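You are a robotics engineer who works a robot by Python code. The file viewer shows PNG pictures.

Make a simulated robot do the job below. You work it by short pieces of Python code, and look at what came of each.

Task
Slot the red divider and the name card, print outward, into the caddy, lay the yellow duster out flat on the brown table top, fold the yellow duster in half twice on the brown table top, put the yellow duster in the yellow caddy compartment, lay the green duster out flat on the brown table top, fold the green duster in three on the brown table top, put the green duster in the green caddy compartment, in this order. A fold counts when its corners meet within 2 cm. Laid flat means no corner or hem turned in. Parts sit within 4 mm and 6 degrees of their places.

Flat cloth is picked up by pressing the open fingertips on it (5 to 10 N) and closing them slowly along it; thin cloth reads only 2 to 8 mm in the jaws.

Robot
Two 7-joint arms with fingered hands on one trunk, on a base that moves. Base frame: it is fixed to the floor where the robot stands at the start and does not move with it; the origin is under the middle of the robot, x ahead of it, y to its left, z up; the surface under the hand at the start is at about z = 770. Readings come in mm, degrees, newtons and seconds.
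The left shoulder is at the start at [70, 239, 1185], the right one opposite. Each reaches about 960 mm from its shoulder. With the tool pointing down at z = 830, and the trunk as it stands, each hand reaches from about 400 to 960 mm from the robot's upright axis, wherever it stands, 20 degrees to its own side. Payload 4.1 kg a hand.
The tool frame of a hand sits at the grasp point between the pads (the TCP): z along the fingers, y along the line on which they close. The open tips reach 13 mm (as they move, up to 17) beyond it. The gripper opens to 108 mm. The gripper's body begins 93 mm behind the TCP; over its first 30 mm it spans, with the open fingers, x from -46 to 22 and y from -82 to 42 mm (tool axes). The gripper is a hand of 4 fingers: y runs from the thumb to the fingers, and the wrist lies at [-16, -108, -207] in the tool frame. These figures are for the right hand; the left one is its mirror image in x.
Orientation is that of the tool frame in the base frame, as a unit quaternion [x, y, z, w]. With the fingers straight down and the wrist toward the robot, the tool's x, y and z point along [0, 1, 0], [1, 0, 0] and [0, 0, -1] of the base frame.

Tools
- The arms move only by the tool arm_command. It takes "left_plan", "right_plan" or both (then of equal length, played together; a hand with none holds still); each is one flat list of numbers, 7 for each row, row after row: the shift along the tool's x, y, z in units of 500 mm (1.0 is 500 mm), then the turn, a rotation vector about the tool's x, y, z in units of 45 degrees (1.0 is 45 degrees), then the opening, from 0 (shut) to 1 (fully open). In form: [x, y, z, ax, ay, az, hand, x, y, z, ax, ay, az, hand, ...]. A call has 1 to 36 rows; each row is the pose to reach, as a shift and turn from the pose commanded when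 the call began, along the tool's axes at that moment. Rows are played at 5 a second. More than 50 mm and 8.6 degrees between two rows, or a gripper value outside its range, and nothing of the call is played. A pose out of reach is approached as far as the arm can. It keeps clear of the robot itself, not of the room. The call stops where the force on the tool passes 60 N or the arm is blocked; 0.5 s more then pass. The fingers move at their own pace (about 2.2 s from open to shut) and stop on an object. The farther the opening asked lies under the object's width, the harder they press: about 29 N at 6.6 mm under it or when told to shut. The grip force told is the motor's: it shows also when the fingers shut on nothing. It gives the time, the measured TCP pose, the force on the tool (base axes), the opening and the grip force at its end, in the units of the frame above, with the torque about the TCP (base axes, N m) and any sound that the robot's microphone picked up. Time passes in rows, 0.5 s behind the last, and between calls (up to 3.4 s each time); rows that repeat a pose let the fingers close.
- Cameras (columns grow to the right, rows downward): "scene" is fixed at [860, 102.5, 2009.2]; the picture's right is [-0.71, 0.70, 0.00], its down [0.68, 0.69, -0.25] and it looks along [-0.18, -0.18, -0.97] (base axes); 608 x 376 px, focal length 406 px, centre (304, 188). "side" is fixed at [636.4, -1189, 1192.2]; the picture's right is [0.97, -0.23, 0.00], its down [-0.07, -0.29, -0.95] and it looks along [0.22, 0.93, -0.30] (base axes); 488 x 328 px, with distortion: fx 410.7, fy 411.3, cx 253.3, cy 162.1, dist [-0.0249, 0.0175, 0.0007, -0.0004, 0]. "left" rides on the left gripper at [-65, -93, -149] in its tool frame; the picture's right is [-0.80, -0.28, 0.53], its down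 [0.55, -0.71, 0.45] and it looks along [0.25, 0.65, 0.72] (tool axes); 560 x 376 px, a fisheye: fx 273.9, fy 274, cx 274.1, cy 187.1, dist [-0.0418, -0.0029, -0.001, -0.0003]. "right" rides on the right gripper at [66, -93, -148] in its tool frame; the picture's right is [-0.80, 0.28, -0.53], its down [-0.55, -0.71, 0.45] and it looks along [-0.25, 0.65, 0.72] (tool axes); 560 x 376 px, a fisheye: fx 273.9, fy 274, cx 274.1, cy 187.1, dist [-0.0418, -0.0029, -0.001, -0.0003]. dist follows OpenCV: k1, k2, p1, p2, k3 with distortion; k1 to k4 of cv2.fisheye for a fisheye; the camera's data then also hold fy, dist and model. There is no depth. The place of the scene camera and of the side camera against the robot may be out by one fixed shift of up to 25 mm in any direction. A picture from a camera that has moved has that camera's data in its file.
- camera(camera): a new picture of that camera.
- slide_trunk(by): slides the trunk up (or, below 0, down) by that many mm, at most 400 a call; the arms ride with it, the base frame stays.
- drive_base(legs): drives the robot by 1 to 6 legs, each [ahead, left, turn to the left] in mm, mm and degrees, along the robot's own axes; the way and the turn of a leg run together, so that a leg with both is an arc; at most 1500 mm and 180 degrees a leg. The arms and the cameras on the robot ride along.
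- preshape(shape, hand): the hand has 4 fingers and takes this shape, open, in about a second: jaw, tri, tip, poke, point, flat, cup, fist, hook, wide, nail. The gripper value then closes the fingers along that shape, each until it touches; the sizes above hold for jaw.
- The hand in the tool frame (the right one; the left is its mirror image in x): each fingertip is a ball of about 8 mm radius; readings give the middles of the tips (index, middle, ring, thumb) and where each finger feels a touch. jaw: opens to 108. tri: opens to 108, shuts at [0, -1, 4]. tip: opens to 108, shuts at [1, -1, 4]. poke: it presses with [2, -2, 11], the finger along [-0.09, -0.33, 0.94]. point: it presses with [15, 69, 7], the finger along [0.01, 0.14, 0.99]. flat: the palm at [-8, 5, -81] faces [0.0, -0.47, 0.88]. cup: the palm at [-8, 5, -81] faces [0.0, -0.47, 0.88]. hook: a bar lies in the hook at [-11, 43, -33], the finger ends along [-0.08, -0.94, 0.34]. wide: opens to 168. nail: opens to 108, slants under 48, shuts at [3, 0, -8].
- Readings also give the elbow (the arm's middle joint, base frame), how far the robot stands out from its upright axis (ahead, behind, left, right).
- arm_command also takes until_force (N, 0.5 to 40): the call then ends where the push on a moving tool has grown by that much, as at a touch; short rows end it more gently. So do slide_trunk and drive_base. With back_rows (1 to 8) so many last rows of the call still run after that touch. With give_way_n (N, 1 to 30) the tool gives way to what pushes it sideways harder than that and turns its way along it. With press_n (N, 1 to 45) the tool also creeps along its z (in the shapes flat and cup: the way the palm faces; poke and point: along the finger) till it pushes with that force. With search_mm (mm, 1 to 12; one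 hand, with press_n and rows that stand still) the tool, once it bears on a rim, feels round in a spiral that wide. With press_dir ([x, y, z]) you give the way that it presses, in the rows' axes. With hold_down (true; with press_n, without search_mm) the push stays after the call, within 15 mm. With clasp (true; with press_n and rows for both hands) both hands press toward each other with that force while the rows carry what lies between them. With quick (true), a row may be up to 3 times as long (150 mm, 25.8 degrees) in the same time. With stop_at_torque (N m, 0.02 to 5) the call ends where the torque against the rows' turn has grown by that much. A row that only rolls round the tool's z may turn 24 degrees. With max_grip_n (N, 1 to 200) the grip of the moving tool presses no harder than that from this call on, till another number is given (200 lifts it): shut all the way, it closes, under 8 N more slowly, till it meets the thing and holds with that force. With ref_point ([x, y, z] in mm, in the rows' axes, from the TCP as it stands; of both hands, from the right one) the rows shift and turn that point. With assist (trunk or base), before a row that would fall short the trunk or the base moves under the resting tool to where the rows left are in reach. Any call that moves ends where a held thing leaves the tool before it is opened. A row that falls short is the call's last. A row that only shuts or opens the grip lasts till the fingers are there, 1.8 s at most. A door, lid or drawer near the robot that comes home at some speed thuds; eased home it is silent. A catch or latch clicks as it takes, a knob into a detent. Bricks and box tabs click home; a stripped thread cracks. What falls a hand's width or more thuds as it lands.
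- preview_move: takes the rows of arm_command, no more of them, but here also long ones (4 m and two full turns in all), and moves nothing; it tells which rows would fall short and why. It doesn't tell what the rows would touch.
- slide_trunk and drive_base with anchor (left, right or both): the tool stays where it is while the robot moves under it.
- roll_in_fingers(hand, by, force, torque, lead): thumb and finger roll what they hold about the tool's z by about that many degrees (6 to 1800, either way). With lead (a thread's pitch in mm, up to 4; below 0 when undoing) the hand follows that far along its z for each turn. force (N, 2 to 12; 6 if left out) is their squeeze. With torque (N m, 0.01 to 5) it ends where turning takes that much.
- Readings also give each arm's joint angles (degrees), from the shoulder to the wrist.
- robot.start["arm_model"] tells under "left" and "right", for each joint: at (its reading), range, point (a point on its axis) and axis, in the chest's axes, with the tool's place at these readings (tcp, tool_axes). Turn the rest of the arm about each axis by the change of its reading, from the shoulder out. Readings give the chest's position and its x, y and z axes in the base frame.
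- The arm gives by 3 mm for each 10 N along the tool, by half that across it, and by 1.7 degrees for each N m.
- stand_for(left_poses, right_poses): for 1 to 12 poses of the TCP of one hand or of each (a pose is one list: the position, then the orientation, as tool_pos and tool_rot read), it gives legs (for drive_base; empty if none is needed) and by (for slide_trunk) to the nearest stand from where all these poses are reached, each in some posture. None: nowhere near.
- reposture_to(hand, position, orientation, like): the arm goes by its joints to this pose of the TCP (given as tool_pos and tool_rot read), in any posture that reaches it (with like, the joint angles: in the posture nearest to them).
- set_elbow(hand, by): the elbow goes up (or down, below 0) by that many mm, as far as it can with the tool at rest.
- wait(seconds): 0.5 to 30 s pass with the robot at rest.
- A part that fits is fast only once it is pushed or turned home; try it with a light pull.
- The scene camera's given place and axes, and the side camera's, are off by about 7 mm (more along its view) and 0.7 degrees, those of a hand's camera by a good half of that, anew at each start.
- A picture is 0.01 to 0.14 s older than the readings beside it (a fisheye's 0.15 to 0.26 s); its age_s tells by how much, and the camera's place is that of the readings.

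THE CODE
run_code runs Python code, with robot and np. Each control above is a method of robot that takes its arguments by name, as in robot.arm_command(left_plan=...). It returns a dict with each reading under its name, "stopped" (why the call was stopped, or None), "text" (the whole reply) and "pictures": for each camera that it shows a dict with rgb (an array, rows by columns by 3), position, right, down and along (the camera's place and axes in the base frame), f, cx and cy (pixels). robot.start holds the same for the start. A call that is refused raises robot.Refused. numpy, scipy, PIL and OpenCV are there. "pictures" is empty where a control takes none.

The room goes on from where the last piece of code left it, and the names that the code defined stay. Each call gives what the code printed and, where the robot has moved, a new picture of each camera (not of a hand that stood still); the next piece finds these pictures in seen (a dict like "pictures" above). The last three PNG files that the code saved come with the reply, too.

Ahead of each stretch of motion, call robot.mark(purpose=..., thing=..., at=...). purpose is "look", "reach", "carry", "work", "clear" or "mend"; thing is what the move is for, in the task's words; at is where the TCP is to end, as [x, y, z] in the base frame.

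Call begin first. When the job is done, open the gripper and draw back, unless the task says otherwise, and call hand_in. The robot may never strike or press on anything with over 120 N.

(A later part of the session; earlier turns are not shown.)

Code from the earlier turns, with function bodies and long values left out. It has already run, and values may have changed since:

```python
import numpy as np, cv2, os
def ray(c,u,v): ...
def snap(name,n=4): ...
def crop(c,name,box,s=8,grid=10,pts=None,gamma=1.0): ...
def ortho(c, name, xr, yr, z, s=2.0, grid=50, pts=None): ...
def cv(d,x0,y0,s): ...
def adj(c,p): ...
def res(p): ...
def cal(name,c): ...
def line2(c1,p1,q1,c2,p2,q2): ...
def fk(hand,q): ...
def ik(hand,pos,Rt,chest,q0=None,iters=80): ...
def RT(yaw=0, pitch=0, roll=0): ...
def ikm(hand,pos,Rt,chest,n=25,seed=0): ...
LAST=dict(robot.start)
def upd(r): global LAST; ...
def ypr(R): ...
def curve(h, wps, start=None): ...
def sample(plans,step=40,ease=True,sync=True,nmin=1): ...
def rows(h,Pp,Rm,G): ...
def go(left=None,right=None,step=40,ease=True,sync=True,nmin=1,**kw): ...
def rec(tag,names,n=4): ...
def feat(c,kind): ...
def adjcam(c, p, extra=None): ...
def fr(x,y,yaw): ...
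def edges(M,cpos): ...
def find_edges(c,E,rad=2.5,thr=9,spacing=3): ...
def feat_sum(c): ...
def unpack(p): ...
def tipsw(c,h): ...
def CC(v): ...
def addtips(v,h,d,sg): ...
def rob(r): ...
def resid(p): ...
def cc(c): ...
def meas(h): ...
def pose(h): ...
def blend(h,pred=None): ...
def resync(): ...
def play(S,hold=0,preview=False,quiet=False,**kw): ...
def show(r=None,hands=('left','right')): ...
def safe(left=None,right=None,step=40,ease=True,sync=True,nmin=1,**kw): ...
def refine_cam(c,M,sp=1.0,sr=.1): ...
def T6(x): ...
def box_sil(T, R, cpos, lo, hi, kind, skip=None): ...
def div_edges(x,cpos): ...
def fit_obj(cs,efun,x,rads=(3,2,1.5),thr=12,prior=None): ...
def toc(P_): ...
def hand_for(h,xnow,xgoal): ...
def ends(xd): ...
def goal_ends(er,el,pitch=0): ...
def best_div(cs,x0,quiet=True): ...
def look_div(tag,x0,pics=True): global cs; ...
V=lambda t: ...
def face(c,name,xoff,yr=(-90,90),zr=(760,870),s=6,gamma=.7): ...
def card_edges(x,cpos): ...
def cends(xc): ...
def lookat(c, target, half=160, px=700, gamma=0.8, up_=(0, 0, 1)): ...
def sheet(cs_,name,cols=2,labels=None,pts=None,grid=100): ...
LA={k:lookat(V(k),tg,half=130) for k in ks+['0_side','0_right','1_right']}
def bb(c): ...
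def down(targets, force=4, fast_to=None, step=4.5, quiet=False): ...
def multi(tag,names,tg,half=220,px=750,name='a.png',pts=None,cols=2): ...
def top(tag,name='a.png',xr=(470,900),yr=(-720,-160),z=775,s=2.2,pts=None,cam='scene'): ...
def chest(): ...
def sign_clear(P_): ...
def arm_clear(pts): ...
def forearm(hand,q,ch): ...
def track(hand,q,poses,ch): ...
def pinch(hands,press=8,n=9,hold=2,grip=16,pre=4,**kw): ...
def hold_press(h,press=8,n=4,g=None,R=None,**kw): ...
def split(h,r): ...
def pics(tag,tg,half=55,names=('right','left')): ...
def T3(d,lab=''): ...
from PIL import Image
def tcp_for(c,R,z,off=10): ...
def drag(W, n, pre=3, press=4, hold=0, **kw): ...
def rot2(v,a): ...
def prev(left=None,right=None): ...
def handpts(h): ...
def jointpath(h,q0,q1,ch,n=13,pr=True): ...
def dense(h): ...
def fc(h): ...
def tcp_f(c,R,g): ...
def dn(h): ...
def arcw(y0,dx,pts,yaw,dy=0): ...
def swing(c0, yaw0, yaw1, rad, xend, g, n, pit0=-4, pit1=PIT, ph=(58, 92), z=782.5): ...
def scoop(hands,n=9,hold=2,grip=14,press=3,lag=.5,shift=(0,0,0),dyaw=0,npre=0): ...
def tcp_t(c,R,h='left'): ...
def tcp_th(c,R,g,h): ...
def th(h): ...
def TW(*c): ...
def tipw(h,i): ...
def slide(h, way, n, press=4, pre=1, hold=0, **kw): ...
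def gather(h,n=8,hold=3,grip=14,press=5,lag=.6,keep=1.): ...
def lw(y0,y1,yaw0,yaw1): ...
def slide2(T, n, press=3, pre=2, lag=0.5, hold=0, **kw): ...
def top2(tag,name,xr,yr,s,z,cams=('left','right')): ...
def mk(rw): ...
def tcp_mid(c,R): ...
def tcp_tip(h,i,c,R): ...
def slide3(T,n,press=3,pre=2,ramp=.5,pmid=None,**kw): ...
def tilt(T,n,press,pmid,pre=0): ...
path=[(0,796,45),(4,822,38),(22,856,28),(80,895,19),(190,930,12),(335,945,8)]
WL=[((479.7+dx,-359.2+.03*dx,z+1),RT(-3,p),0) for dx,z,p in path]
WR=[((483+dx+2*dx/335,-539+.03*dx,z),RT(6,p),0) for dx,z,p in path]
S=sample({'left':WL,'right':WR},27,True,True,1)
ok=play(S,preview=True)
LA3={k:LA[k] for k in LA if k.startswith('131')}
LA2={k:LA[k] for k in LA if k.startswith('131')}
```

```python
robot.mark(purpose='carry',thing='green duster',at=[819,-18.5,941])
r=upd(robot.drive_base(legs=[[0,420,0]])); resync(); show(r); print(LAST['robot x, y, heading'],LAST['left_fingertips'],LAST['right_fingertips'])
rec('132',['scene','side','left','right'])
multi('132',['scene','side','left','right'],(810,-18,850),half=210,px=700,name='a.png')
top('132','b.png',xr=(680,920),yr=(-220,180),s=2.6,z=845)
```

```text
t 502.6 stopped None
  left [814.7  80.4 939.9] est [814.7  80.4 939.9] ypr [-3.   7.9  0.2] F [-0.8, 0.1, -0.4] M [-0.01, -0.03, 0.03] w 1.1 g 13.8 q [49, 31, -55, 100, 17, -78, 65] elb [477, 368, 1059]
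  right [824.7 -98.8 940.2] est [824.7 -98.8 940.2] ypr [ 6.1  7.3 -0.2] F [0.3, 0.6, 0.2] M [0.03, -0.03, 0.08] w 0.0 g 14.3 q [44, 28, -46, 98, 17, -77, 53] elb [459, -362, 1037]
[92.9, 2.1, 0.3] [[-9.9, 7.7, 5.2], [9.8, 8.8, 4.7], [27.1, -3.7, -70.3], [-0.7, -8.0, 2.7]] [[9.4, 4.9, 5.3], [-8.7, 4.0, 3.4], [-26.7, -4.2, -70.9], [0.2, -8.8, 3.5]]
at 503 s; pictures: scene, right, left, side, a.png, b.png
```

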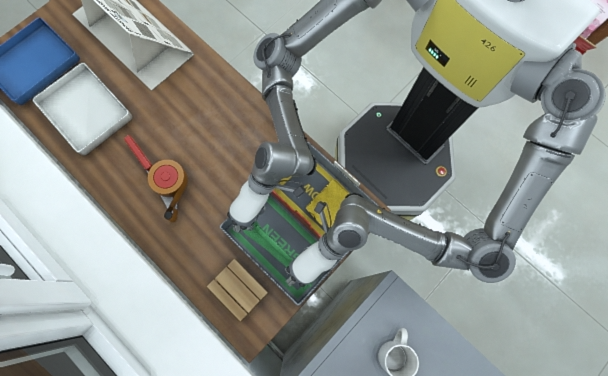

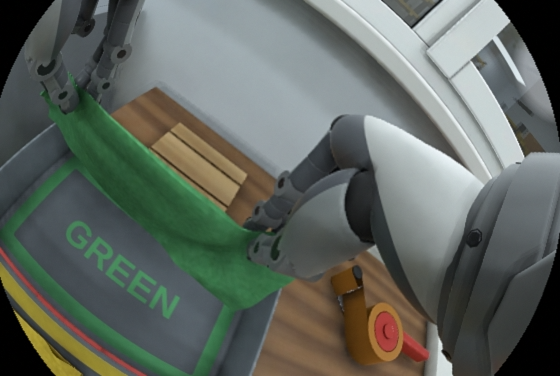

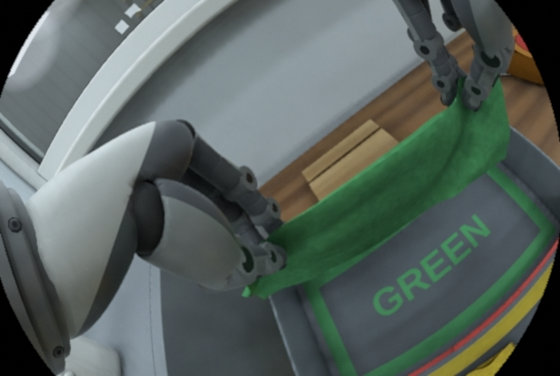

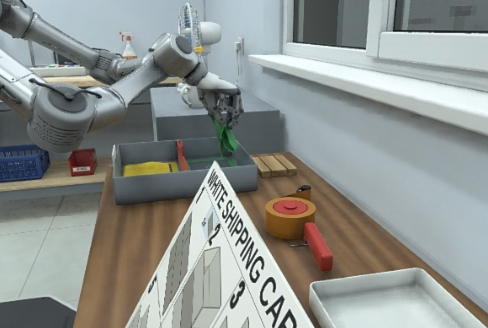

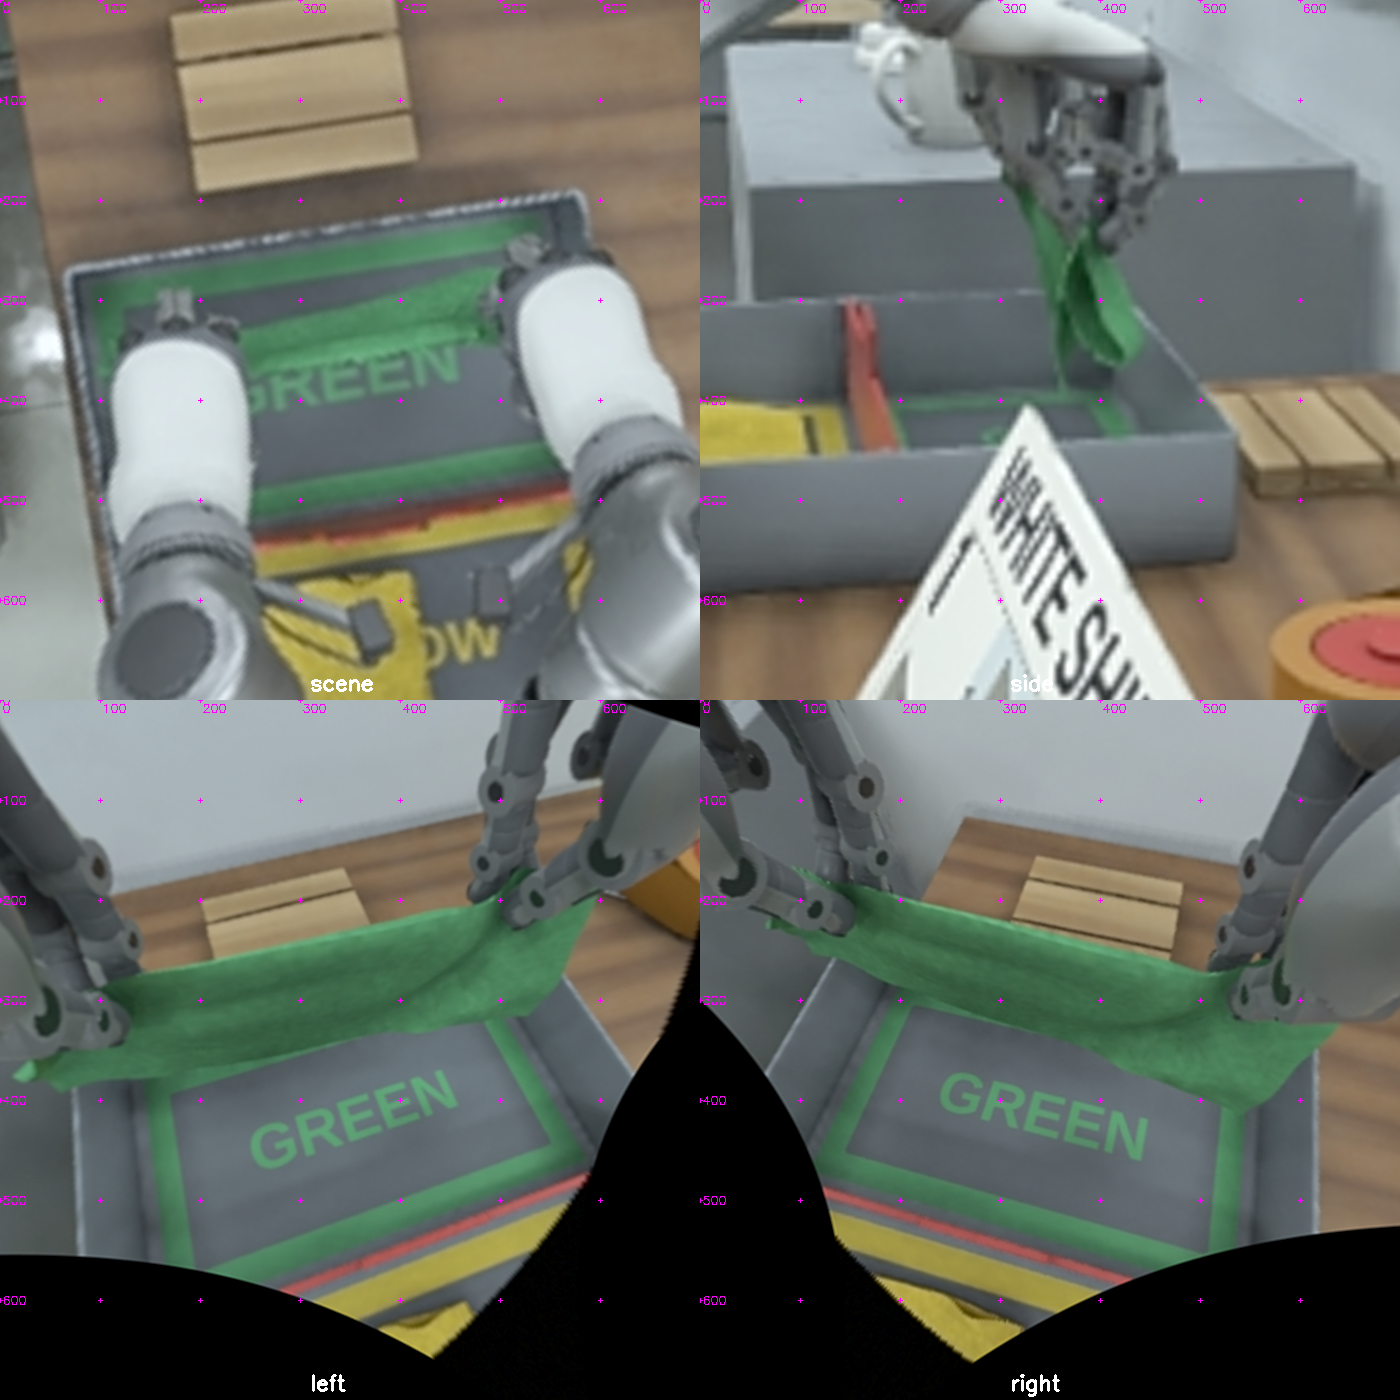

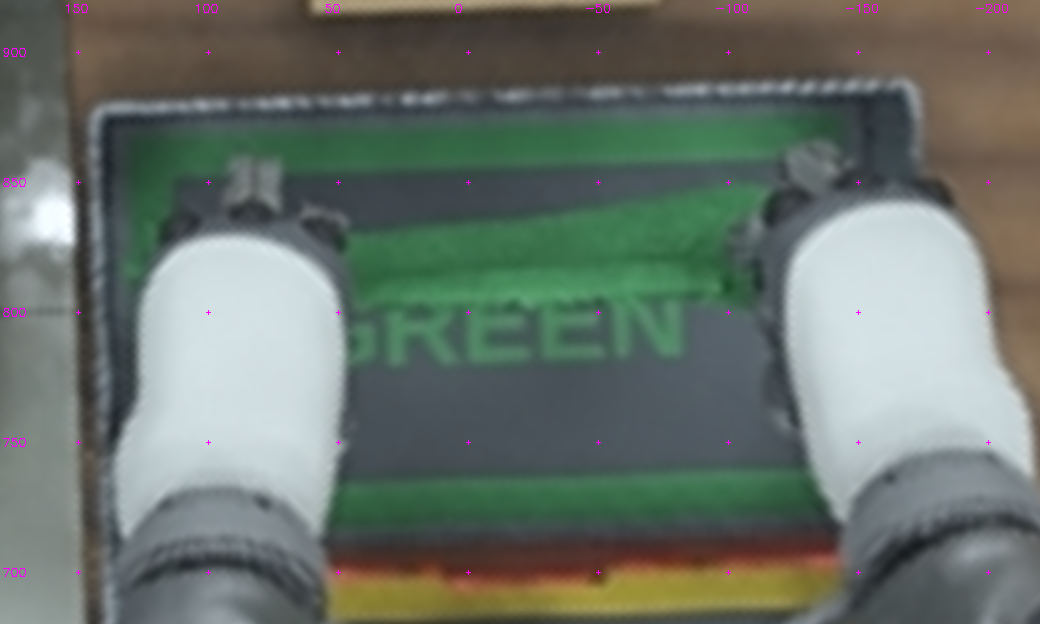

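```python
path=[(838,912,16),(856,872,24),(846,850,24),(822,826,21),(800,808,17),(785,800,14)]
WL=[((x-3.5,70.5-.03*(828-x)+(3 if i==0 else 0),z),RT(-3,p),0) for i,(x,z,p) in enumerate(path)]
WR=[((x+3.5,-108.8-.03*(828-x)+(3 if i==0 else 0),z),RT(6,p),0) for i,(x,z,p) in enumerate(path)]
S=sample({'left':WL,'right':WR},15,True,True,1)
if play(S,preview=True):
    robot.mark(purpose='carry',thing='green duster',at=[785,-20,800])
    r=play(S)
    print(LAST['left_fingertips'],LAST['right_fingertips'])
    rec('133',['scene','side','left','right'])
    multi('133',['scene','side','left','right'],(810,-18,785),half=180,px=700,name='a.png')
    top2('133','c.png',(720,900),(-190,160),2.8,780,('scene','left','right'))
```

```text
preview: 15 rows; every row is in reach
t 506.1 stopped None
  left [782.2  68.7 801.1] est [781.7  69.1 800.3] ypr [-2.8 13.7 -0.1] F [0.5, -0.7, -0.7] M [0.02, -0.01, 0.0] w 1.1 g 14.7 q [36, 26, -61, 90, -5, -63, 74] elb [412, 351, 980]
  right [ 789.3 -110.1  801. ] est [ 788.7 -110.1  800.3] ypr [ 5.8 14.2 -0.2] F [0.2, -0.1, 0.4] M [0.02, -0.01, -0.01] w 0.0 g 13.8 q [29, 25, -50, 91, -5, -58, 60] elb [377, -362, 957]
  > left joints allow a turn about the tool's z of: [180.0, -40.0]
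  > right joints allow a turn about the tool's z of: [30.0, -70.0]
[[-9.9, 7.7, 5.2], [9.8, 8.8, 4.7], [27.1, -3.7, -70.3], [-0.7, -8.0, 2.7]] [[9.4, 4.9, 5.3], [-8.7, 4.0, 3.4], [-26.7, -4.2, -70.9], [0.2, -8.8, 3.5]]
at 506 s; pictures: scene, right, left, side, a.png, c.png
```

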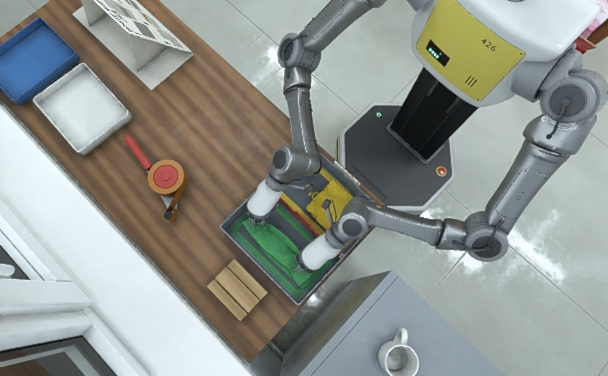

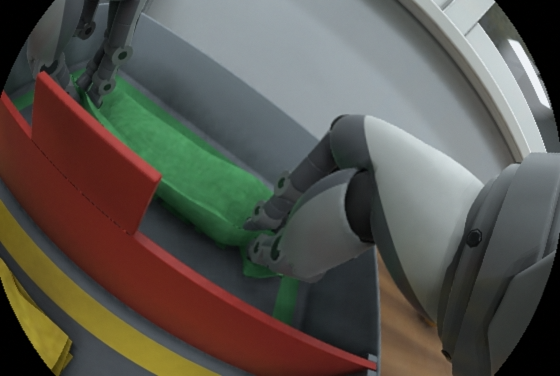

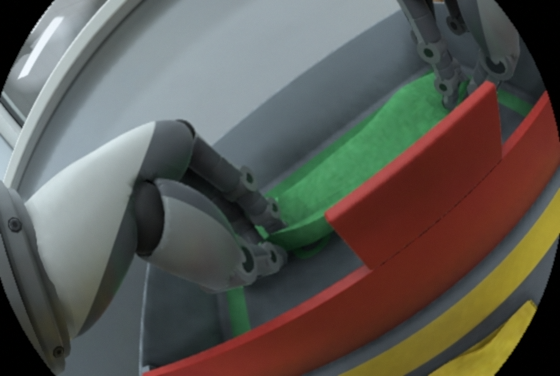

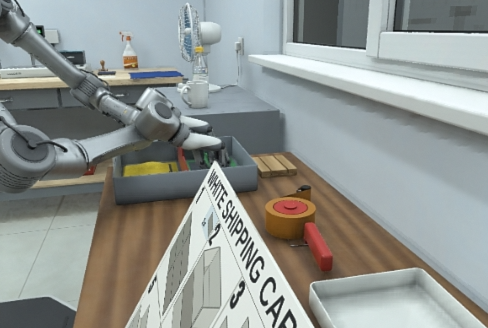

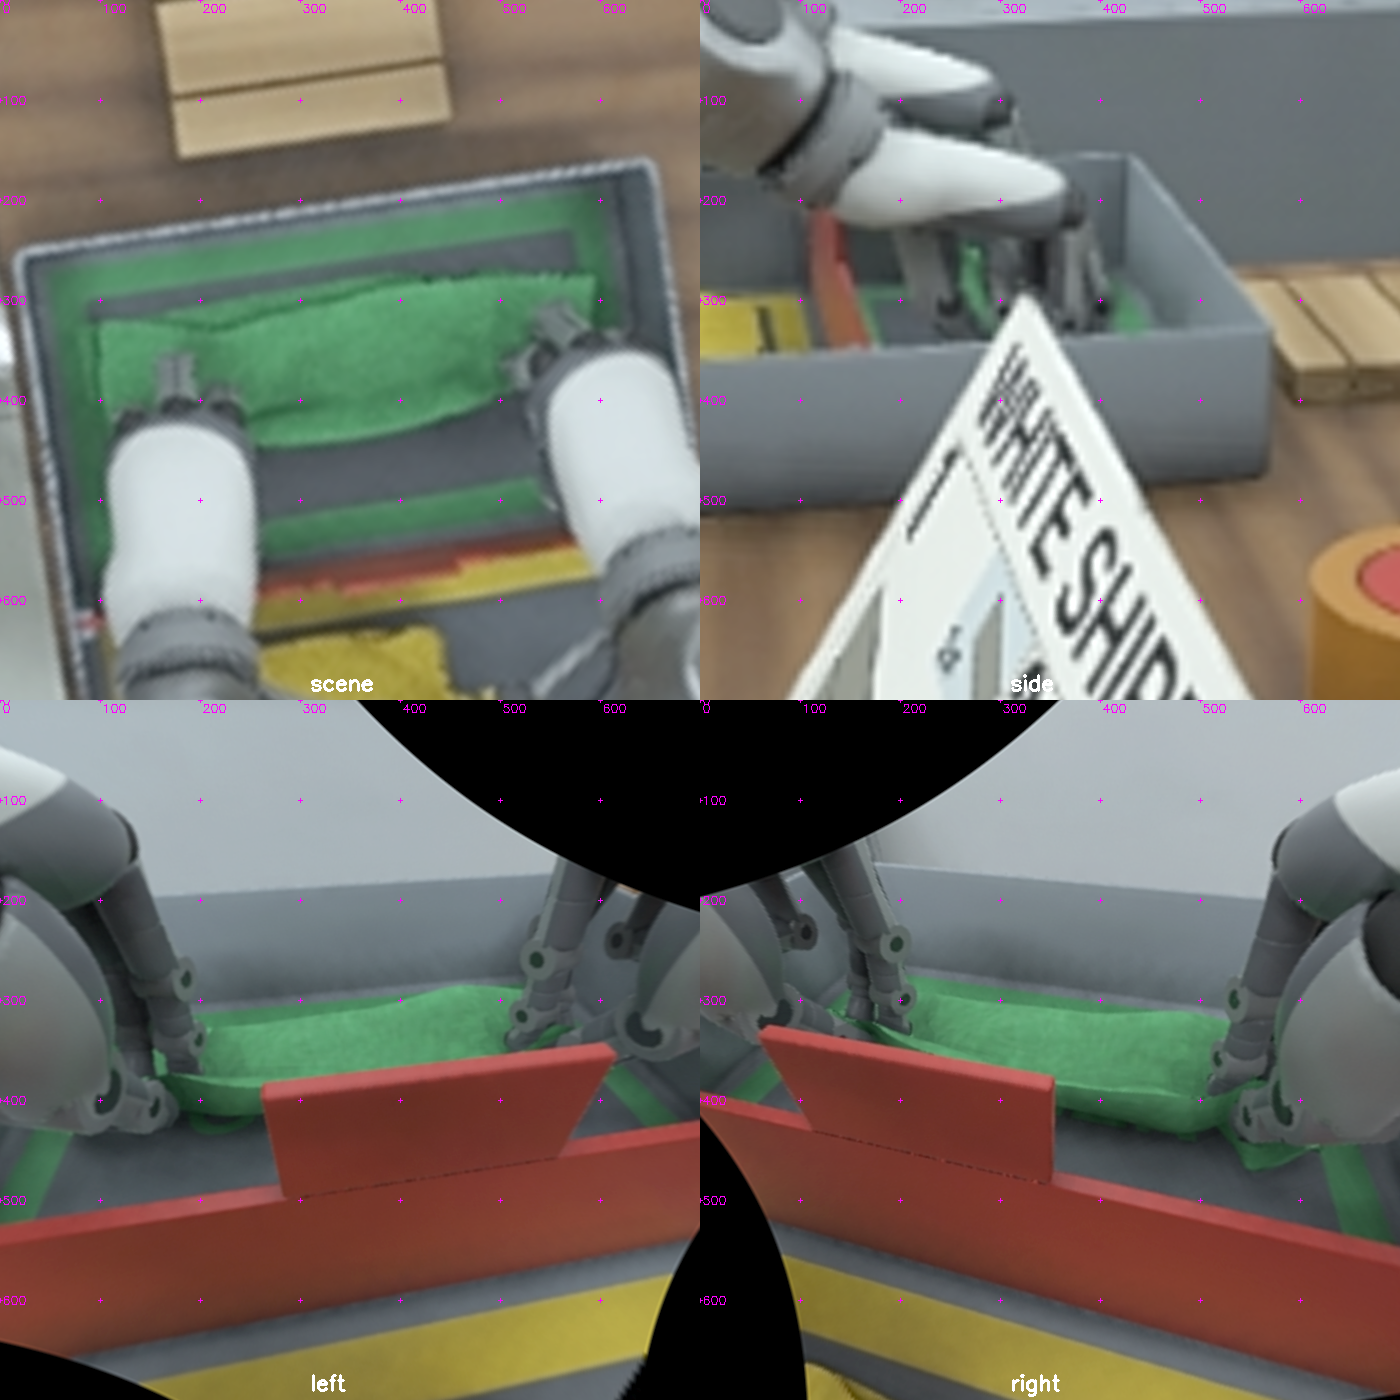

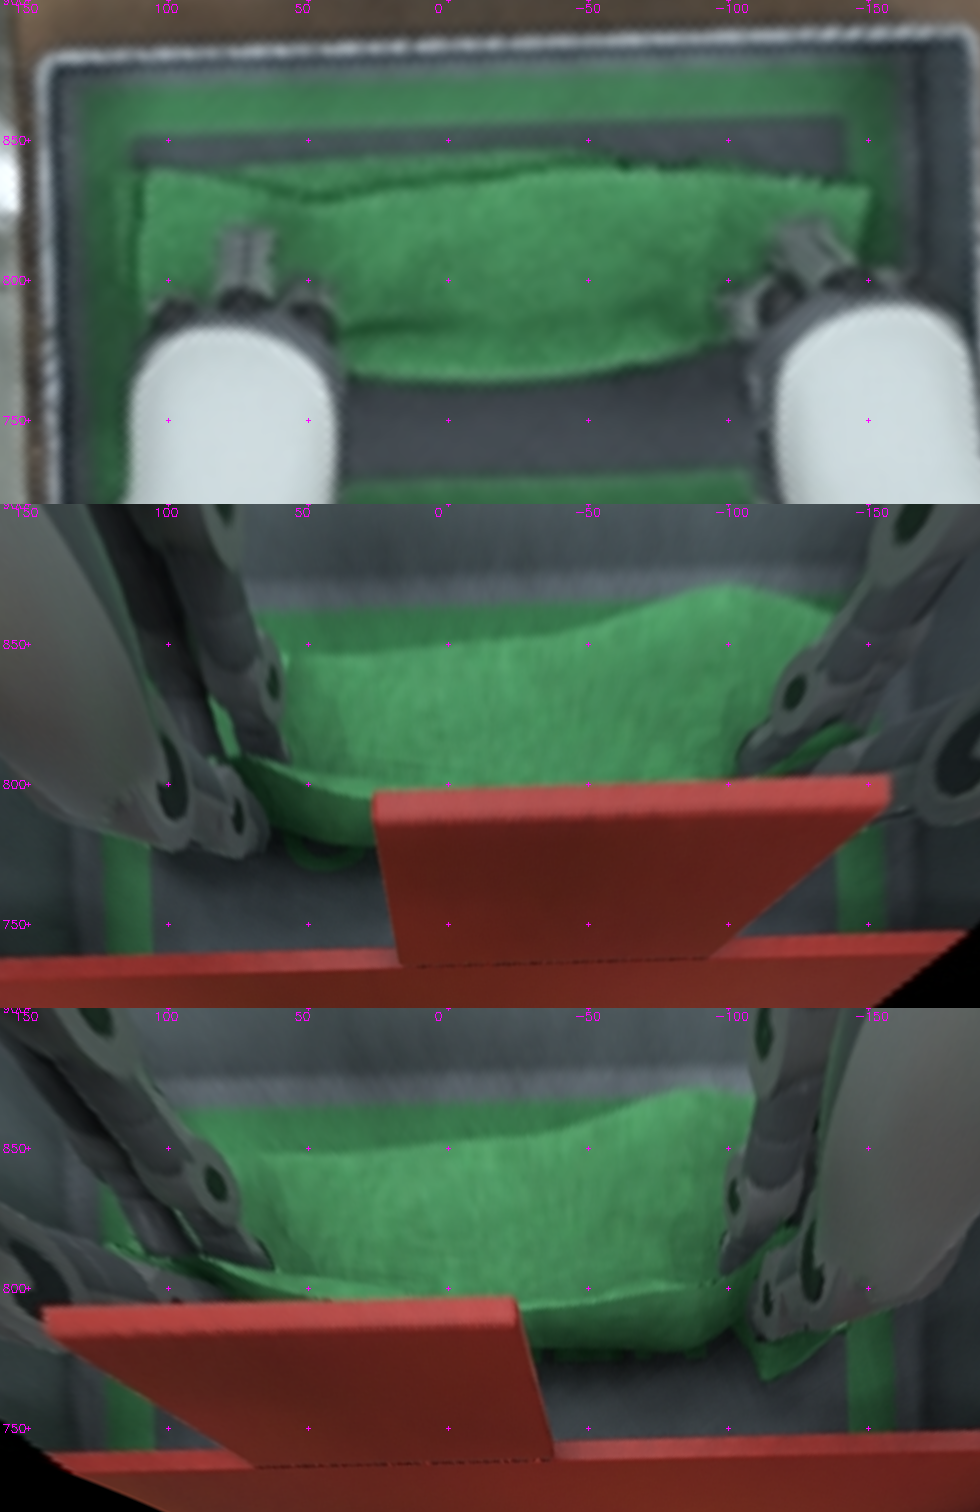

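```python
multi('133',['scene','left','right'],(805,-115,785),half=70,px=640,name='a.png',cols=3)
c=lookat(V('133_right'),(780,-115,783),half=40,px=800,gamma=.6); Image.fromarray(c['rgb']).save('b.png')
multi('132',['side','left','right'],(820,-125,895),half=70,px=640,name='c.png',cols=3)
```

```text
at 506 s; pictures: a.png, b.png, c.png
```

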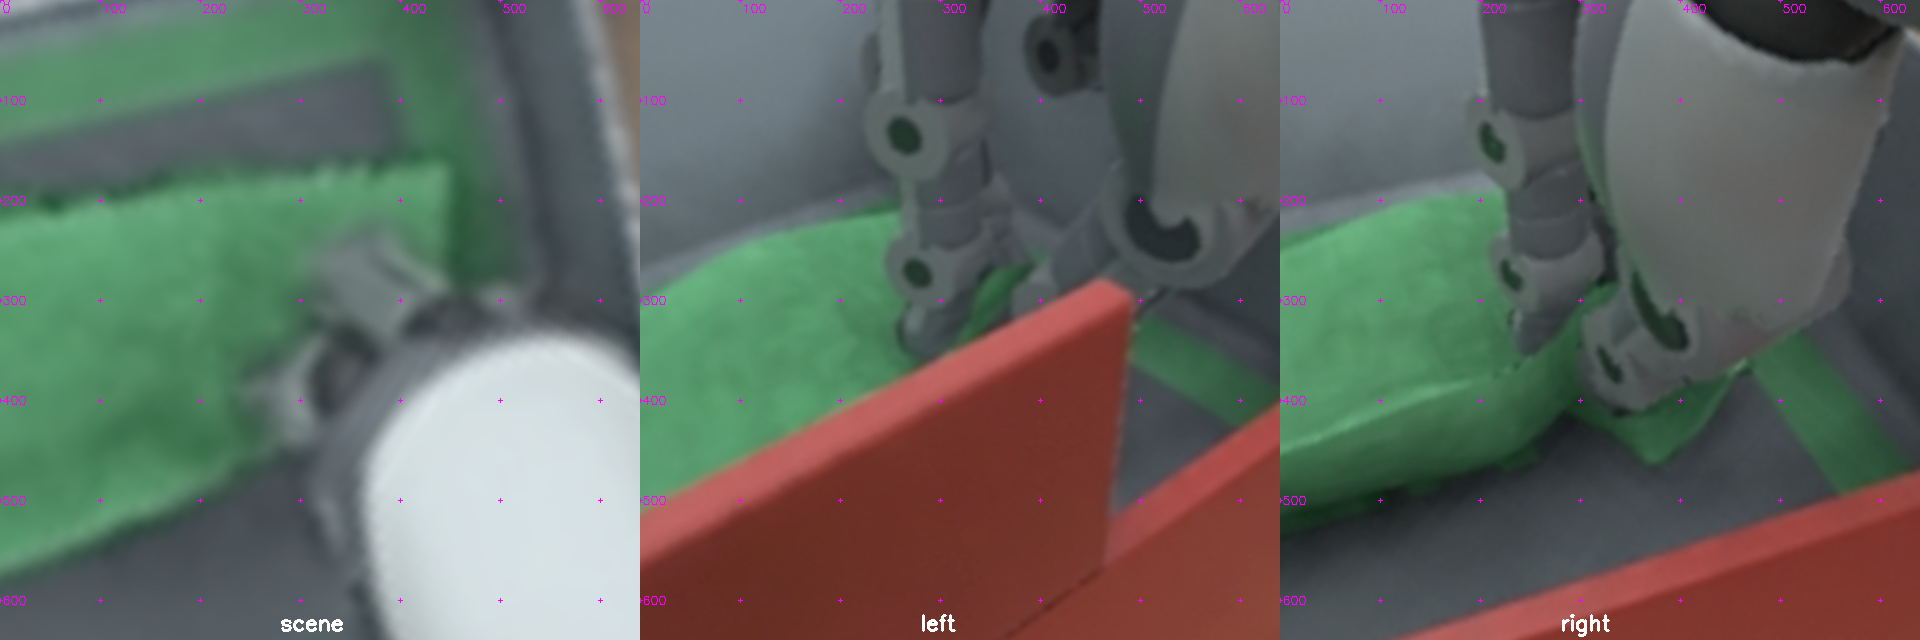

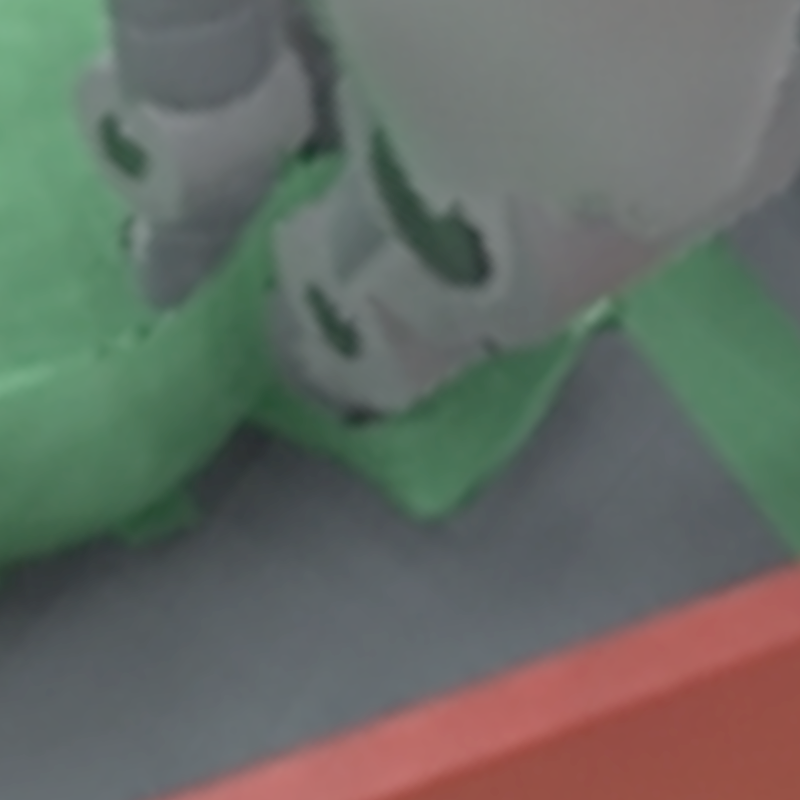

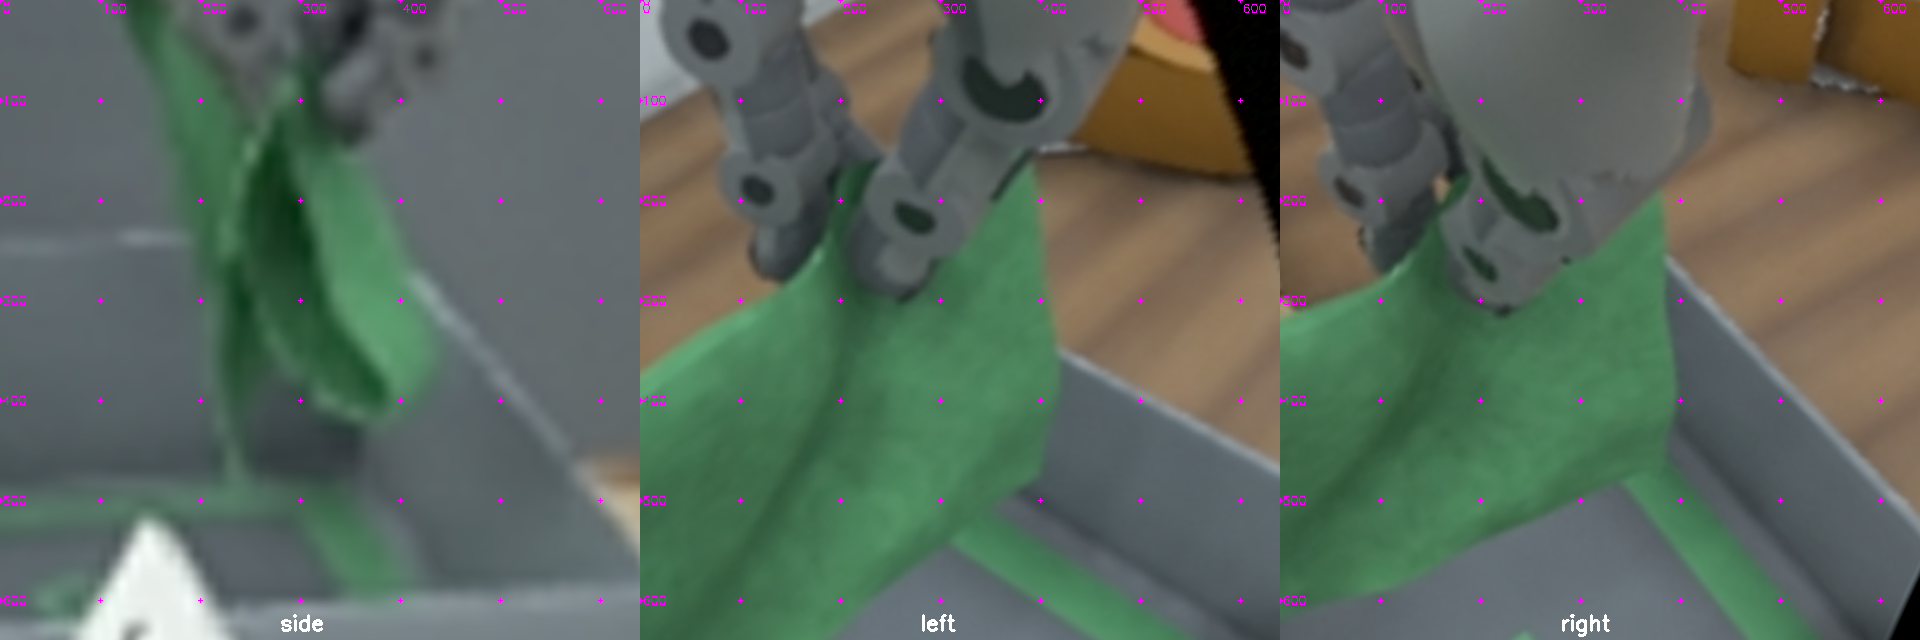

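```python
def both(path):
    return ([((x-3.5,70.5-.03*(828-x),z),RT(-3,p),0) for x,z,p in path],[((x+3.5,-108.8-.03*(828-x),z),RT(6,p),0) for x,z,p in path])
WL,WR=both([(796,835,14),(822,890,14),(866,934,16),(906,934,18),(918,912,18)])
S=sample({'left':WL,'right':WR},24,True,True,1)
if play(S,preview=True):
    robot.mark(purpose='mend',thing='green duster',at=[918,-16.5,912])
    r=play(S)
    print(LAST['left_fingertips'],LAST['right_fingertips'])
    rec('134',['scene','side','left','right'])
    multi('134',['scene','side','left','right'],(900,-18,870),half=180,px=700,name='a.png')
    multi('134',['side','left','right'],(910,-125,865),half=70,px=640,name='c.png',cols=3)
```

```text
preview: 11 rows; every row is in reach
t 508.9 stopped None
  left [914.4  74.9 912. ] est [914.5  73.7 912. ] ypr [-2.8 18.2  0. ] F [0.3, -1.1, -0.2] M [0.01, 0.03, -0.02] w 1.1 g 13.9 q [51, 24, -56, 77, 6, -58, 66] elb [490, 324, 1054]
  right [ 920.9 -106.7  911.8] est [ 921.3 -106.3  911.9] ypr [ 6.  17.9 -0.1] F [-0.2, 1.2, -0.3] M [0.04, 0.04, 0.0] w 0.0 g 13.6 q [47, 24, -46, 76, 8, -54, 54] elb [475, -329, 1036]
  > left joints allow a turn about the tool's z of: [50.0, -40.0]
  > right joints allow a turn about the tool's z of: [30.0, -50.0]
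[[-10.4, 9.2, 4.8], [9.8, 8.8, 4.7], [27.1, -3.7, -70.3], [-0.7, -8.0, 2.7]] [[9.4, 4.9, 5.3], [-8.7, 4.0, 3.4], [-26.7, -4.2, -70.9], [0.2, -8.8, 3.5]]
at 510 s; pictures: scene, right, left, side, a.png, c.png
```

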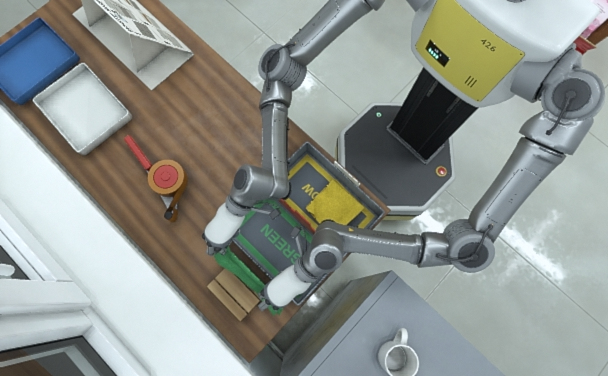

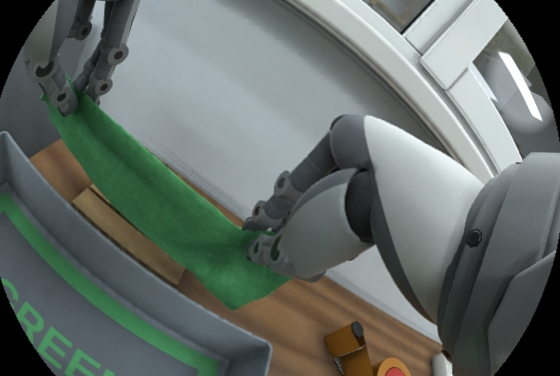

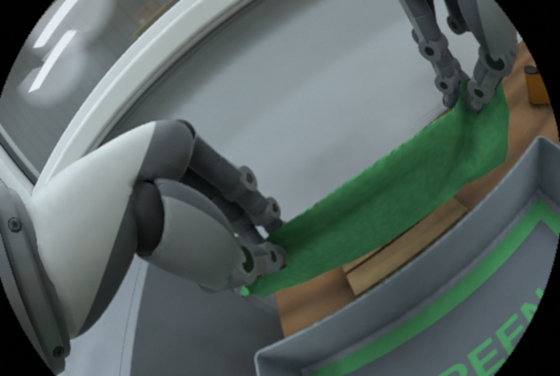

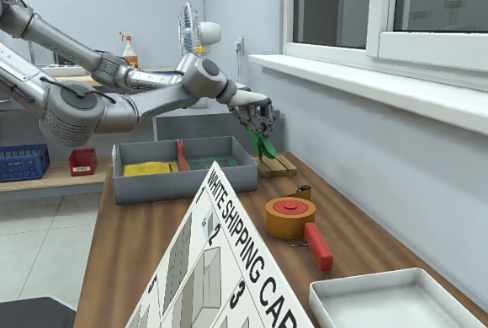

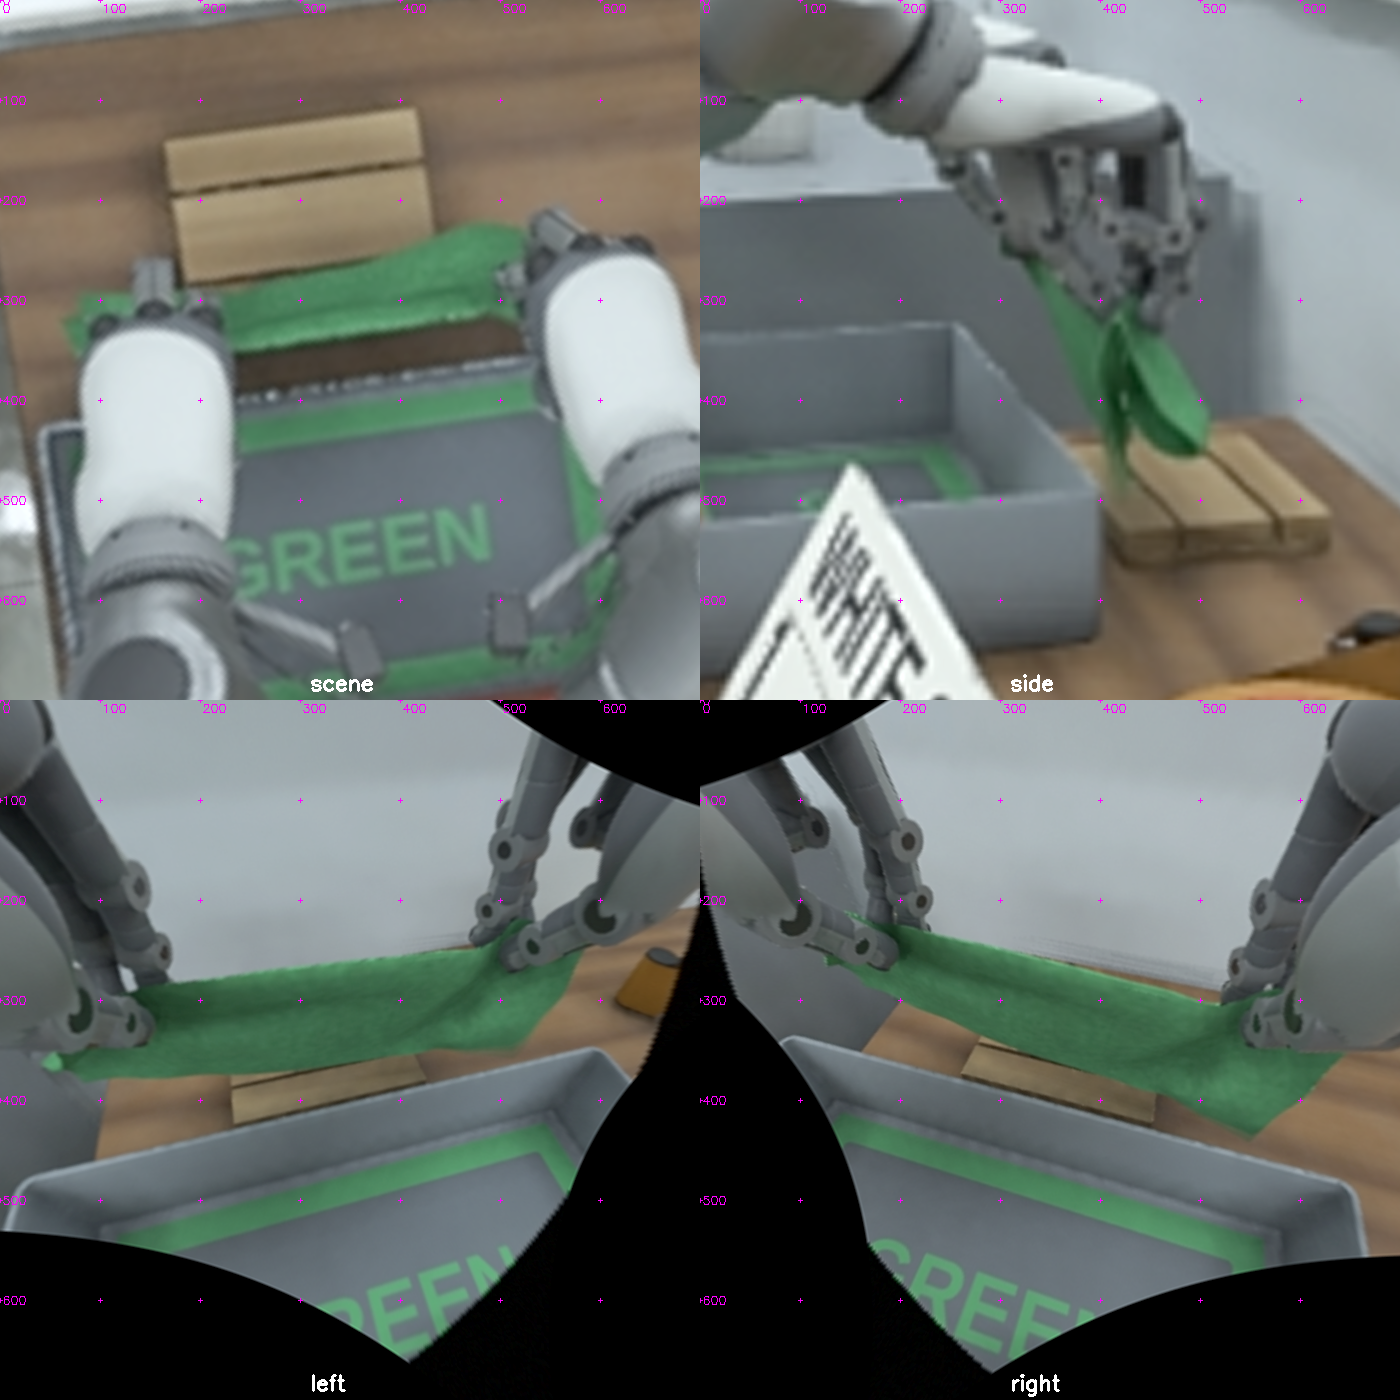

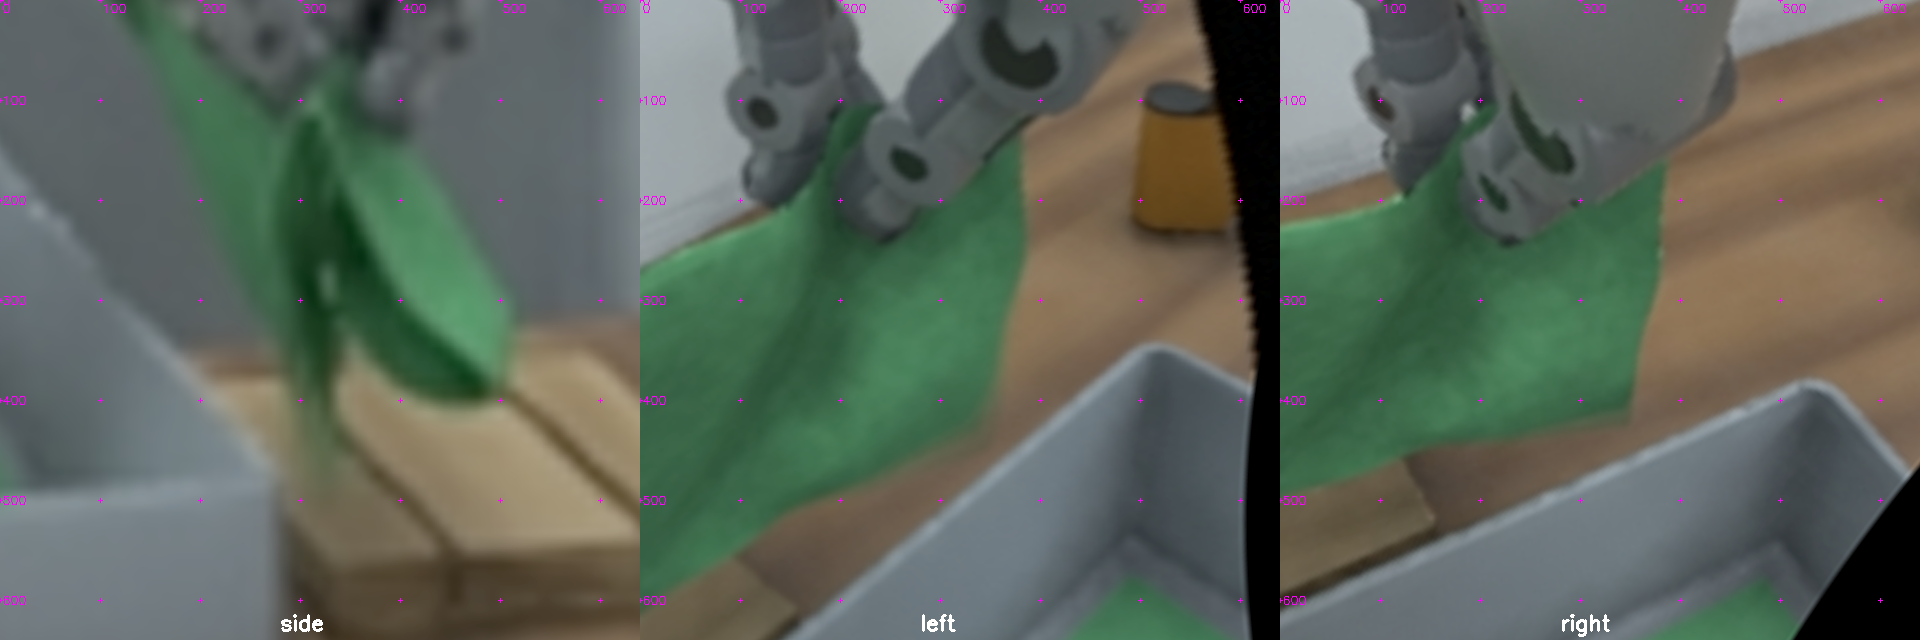

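```python
WL,WR=both([(892,893,18),(853,871,18),(824,847,17),(801,821,15),(785,800,14)])
S=sample({'left':WL,'right':WR},15,True,True,1)
if play(S,preview=True):
    robot.mark(purpose='carry',thing='green duster',at=[785,-20,800])
    r=play(S)
    print(LAST['left_fingertips'],LAST['right_fingertips'])
    rec('135',['scene','side','left','right'])
    multi('135',['scene','side','left','right'],(810,-18,785),half=180,px=700,name='a.png')
    top2('135','c.png',(720,900),(-190,160),2.8,780,('scene','left','right'))
```

```text
preview: 13 rows; every row is in reach
t 513.9 stopped None
  left [780.6  67.7 800.4] est [781.2  68.8 800.1] ypr [-2.7 13.9 -0.2] F [0.5, -0.3, 0.2] M [0.01, -0.01, 0.03] w 1.1 g 14.4 q [35, 25, -61, 90, -6, -63, 74] elb [411, 354, 980]
  right [ 787.1 -109.7  798.9] est [ 788.1 -110.   799.7] ypr [ 6.1 14.3  0. ] F [-0.3, -0.2, 0.5] M [0.02, -0.04, -0.04] w 0.0 g 14.3 q [29, 26, -50, 91, -4, -57, 60] elb [378, -368, 960]
  > left joints allow a turn about the tool's z of: [180.0, -40.0]
  > right joints allow a turn about the tool's z of: [30.0, -70.0]
[[-9.6, 8.5, 5.1], [9.8, 8.8, 4.7], [27.1, -3.7, -70.3], [-0.7, -8.0, 2.7]] [[9.4, 4.9, 5.3], [-8.7, 4.0, 3.4], [-26.7, -4.2, -70.9], [0.2, -8.8, 3.5]]
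at 514 s; pictures: scene, right, left, side, a.png, c.png
```

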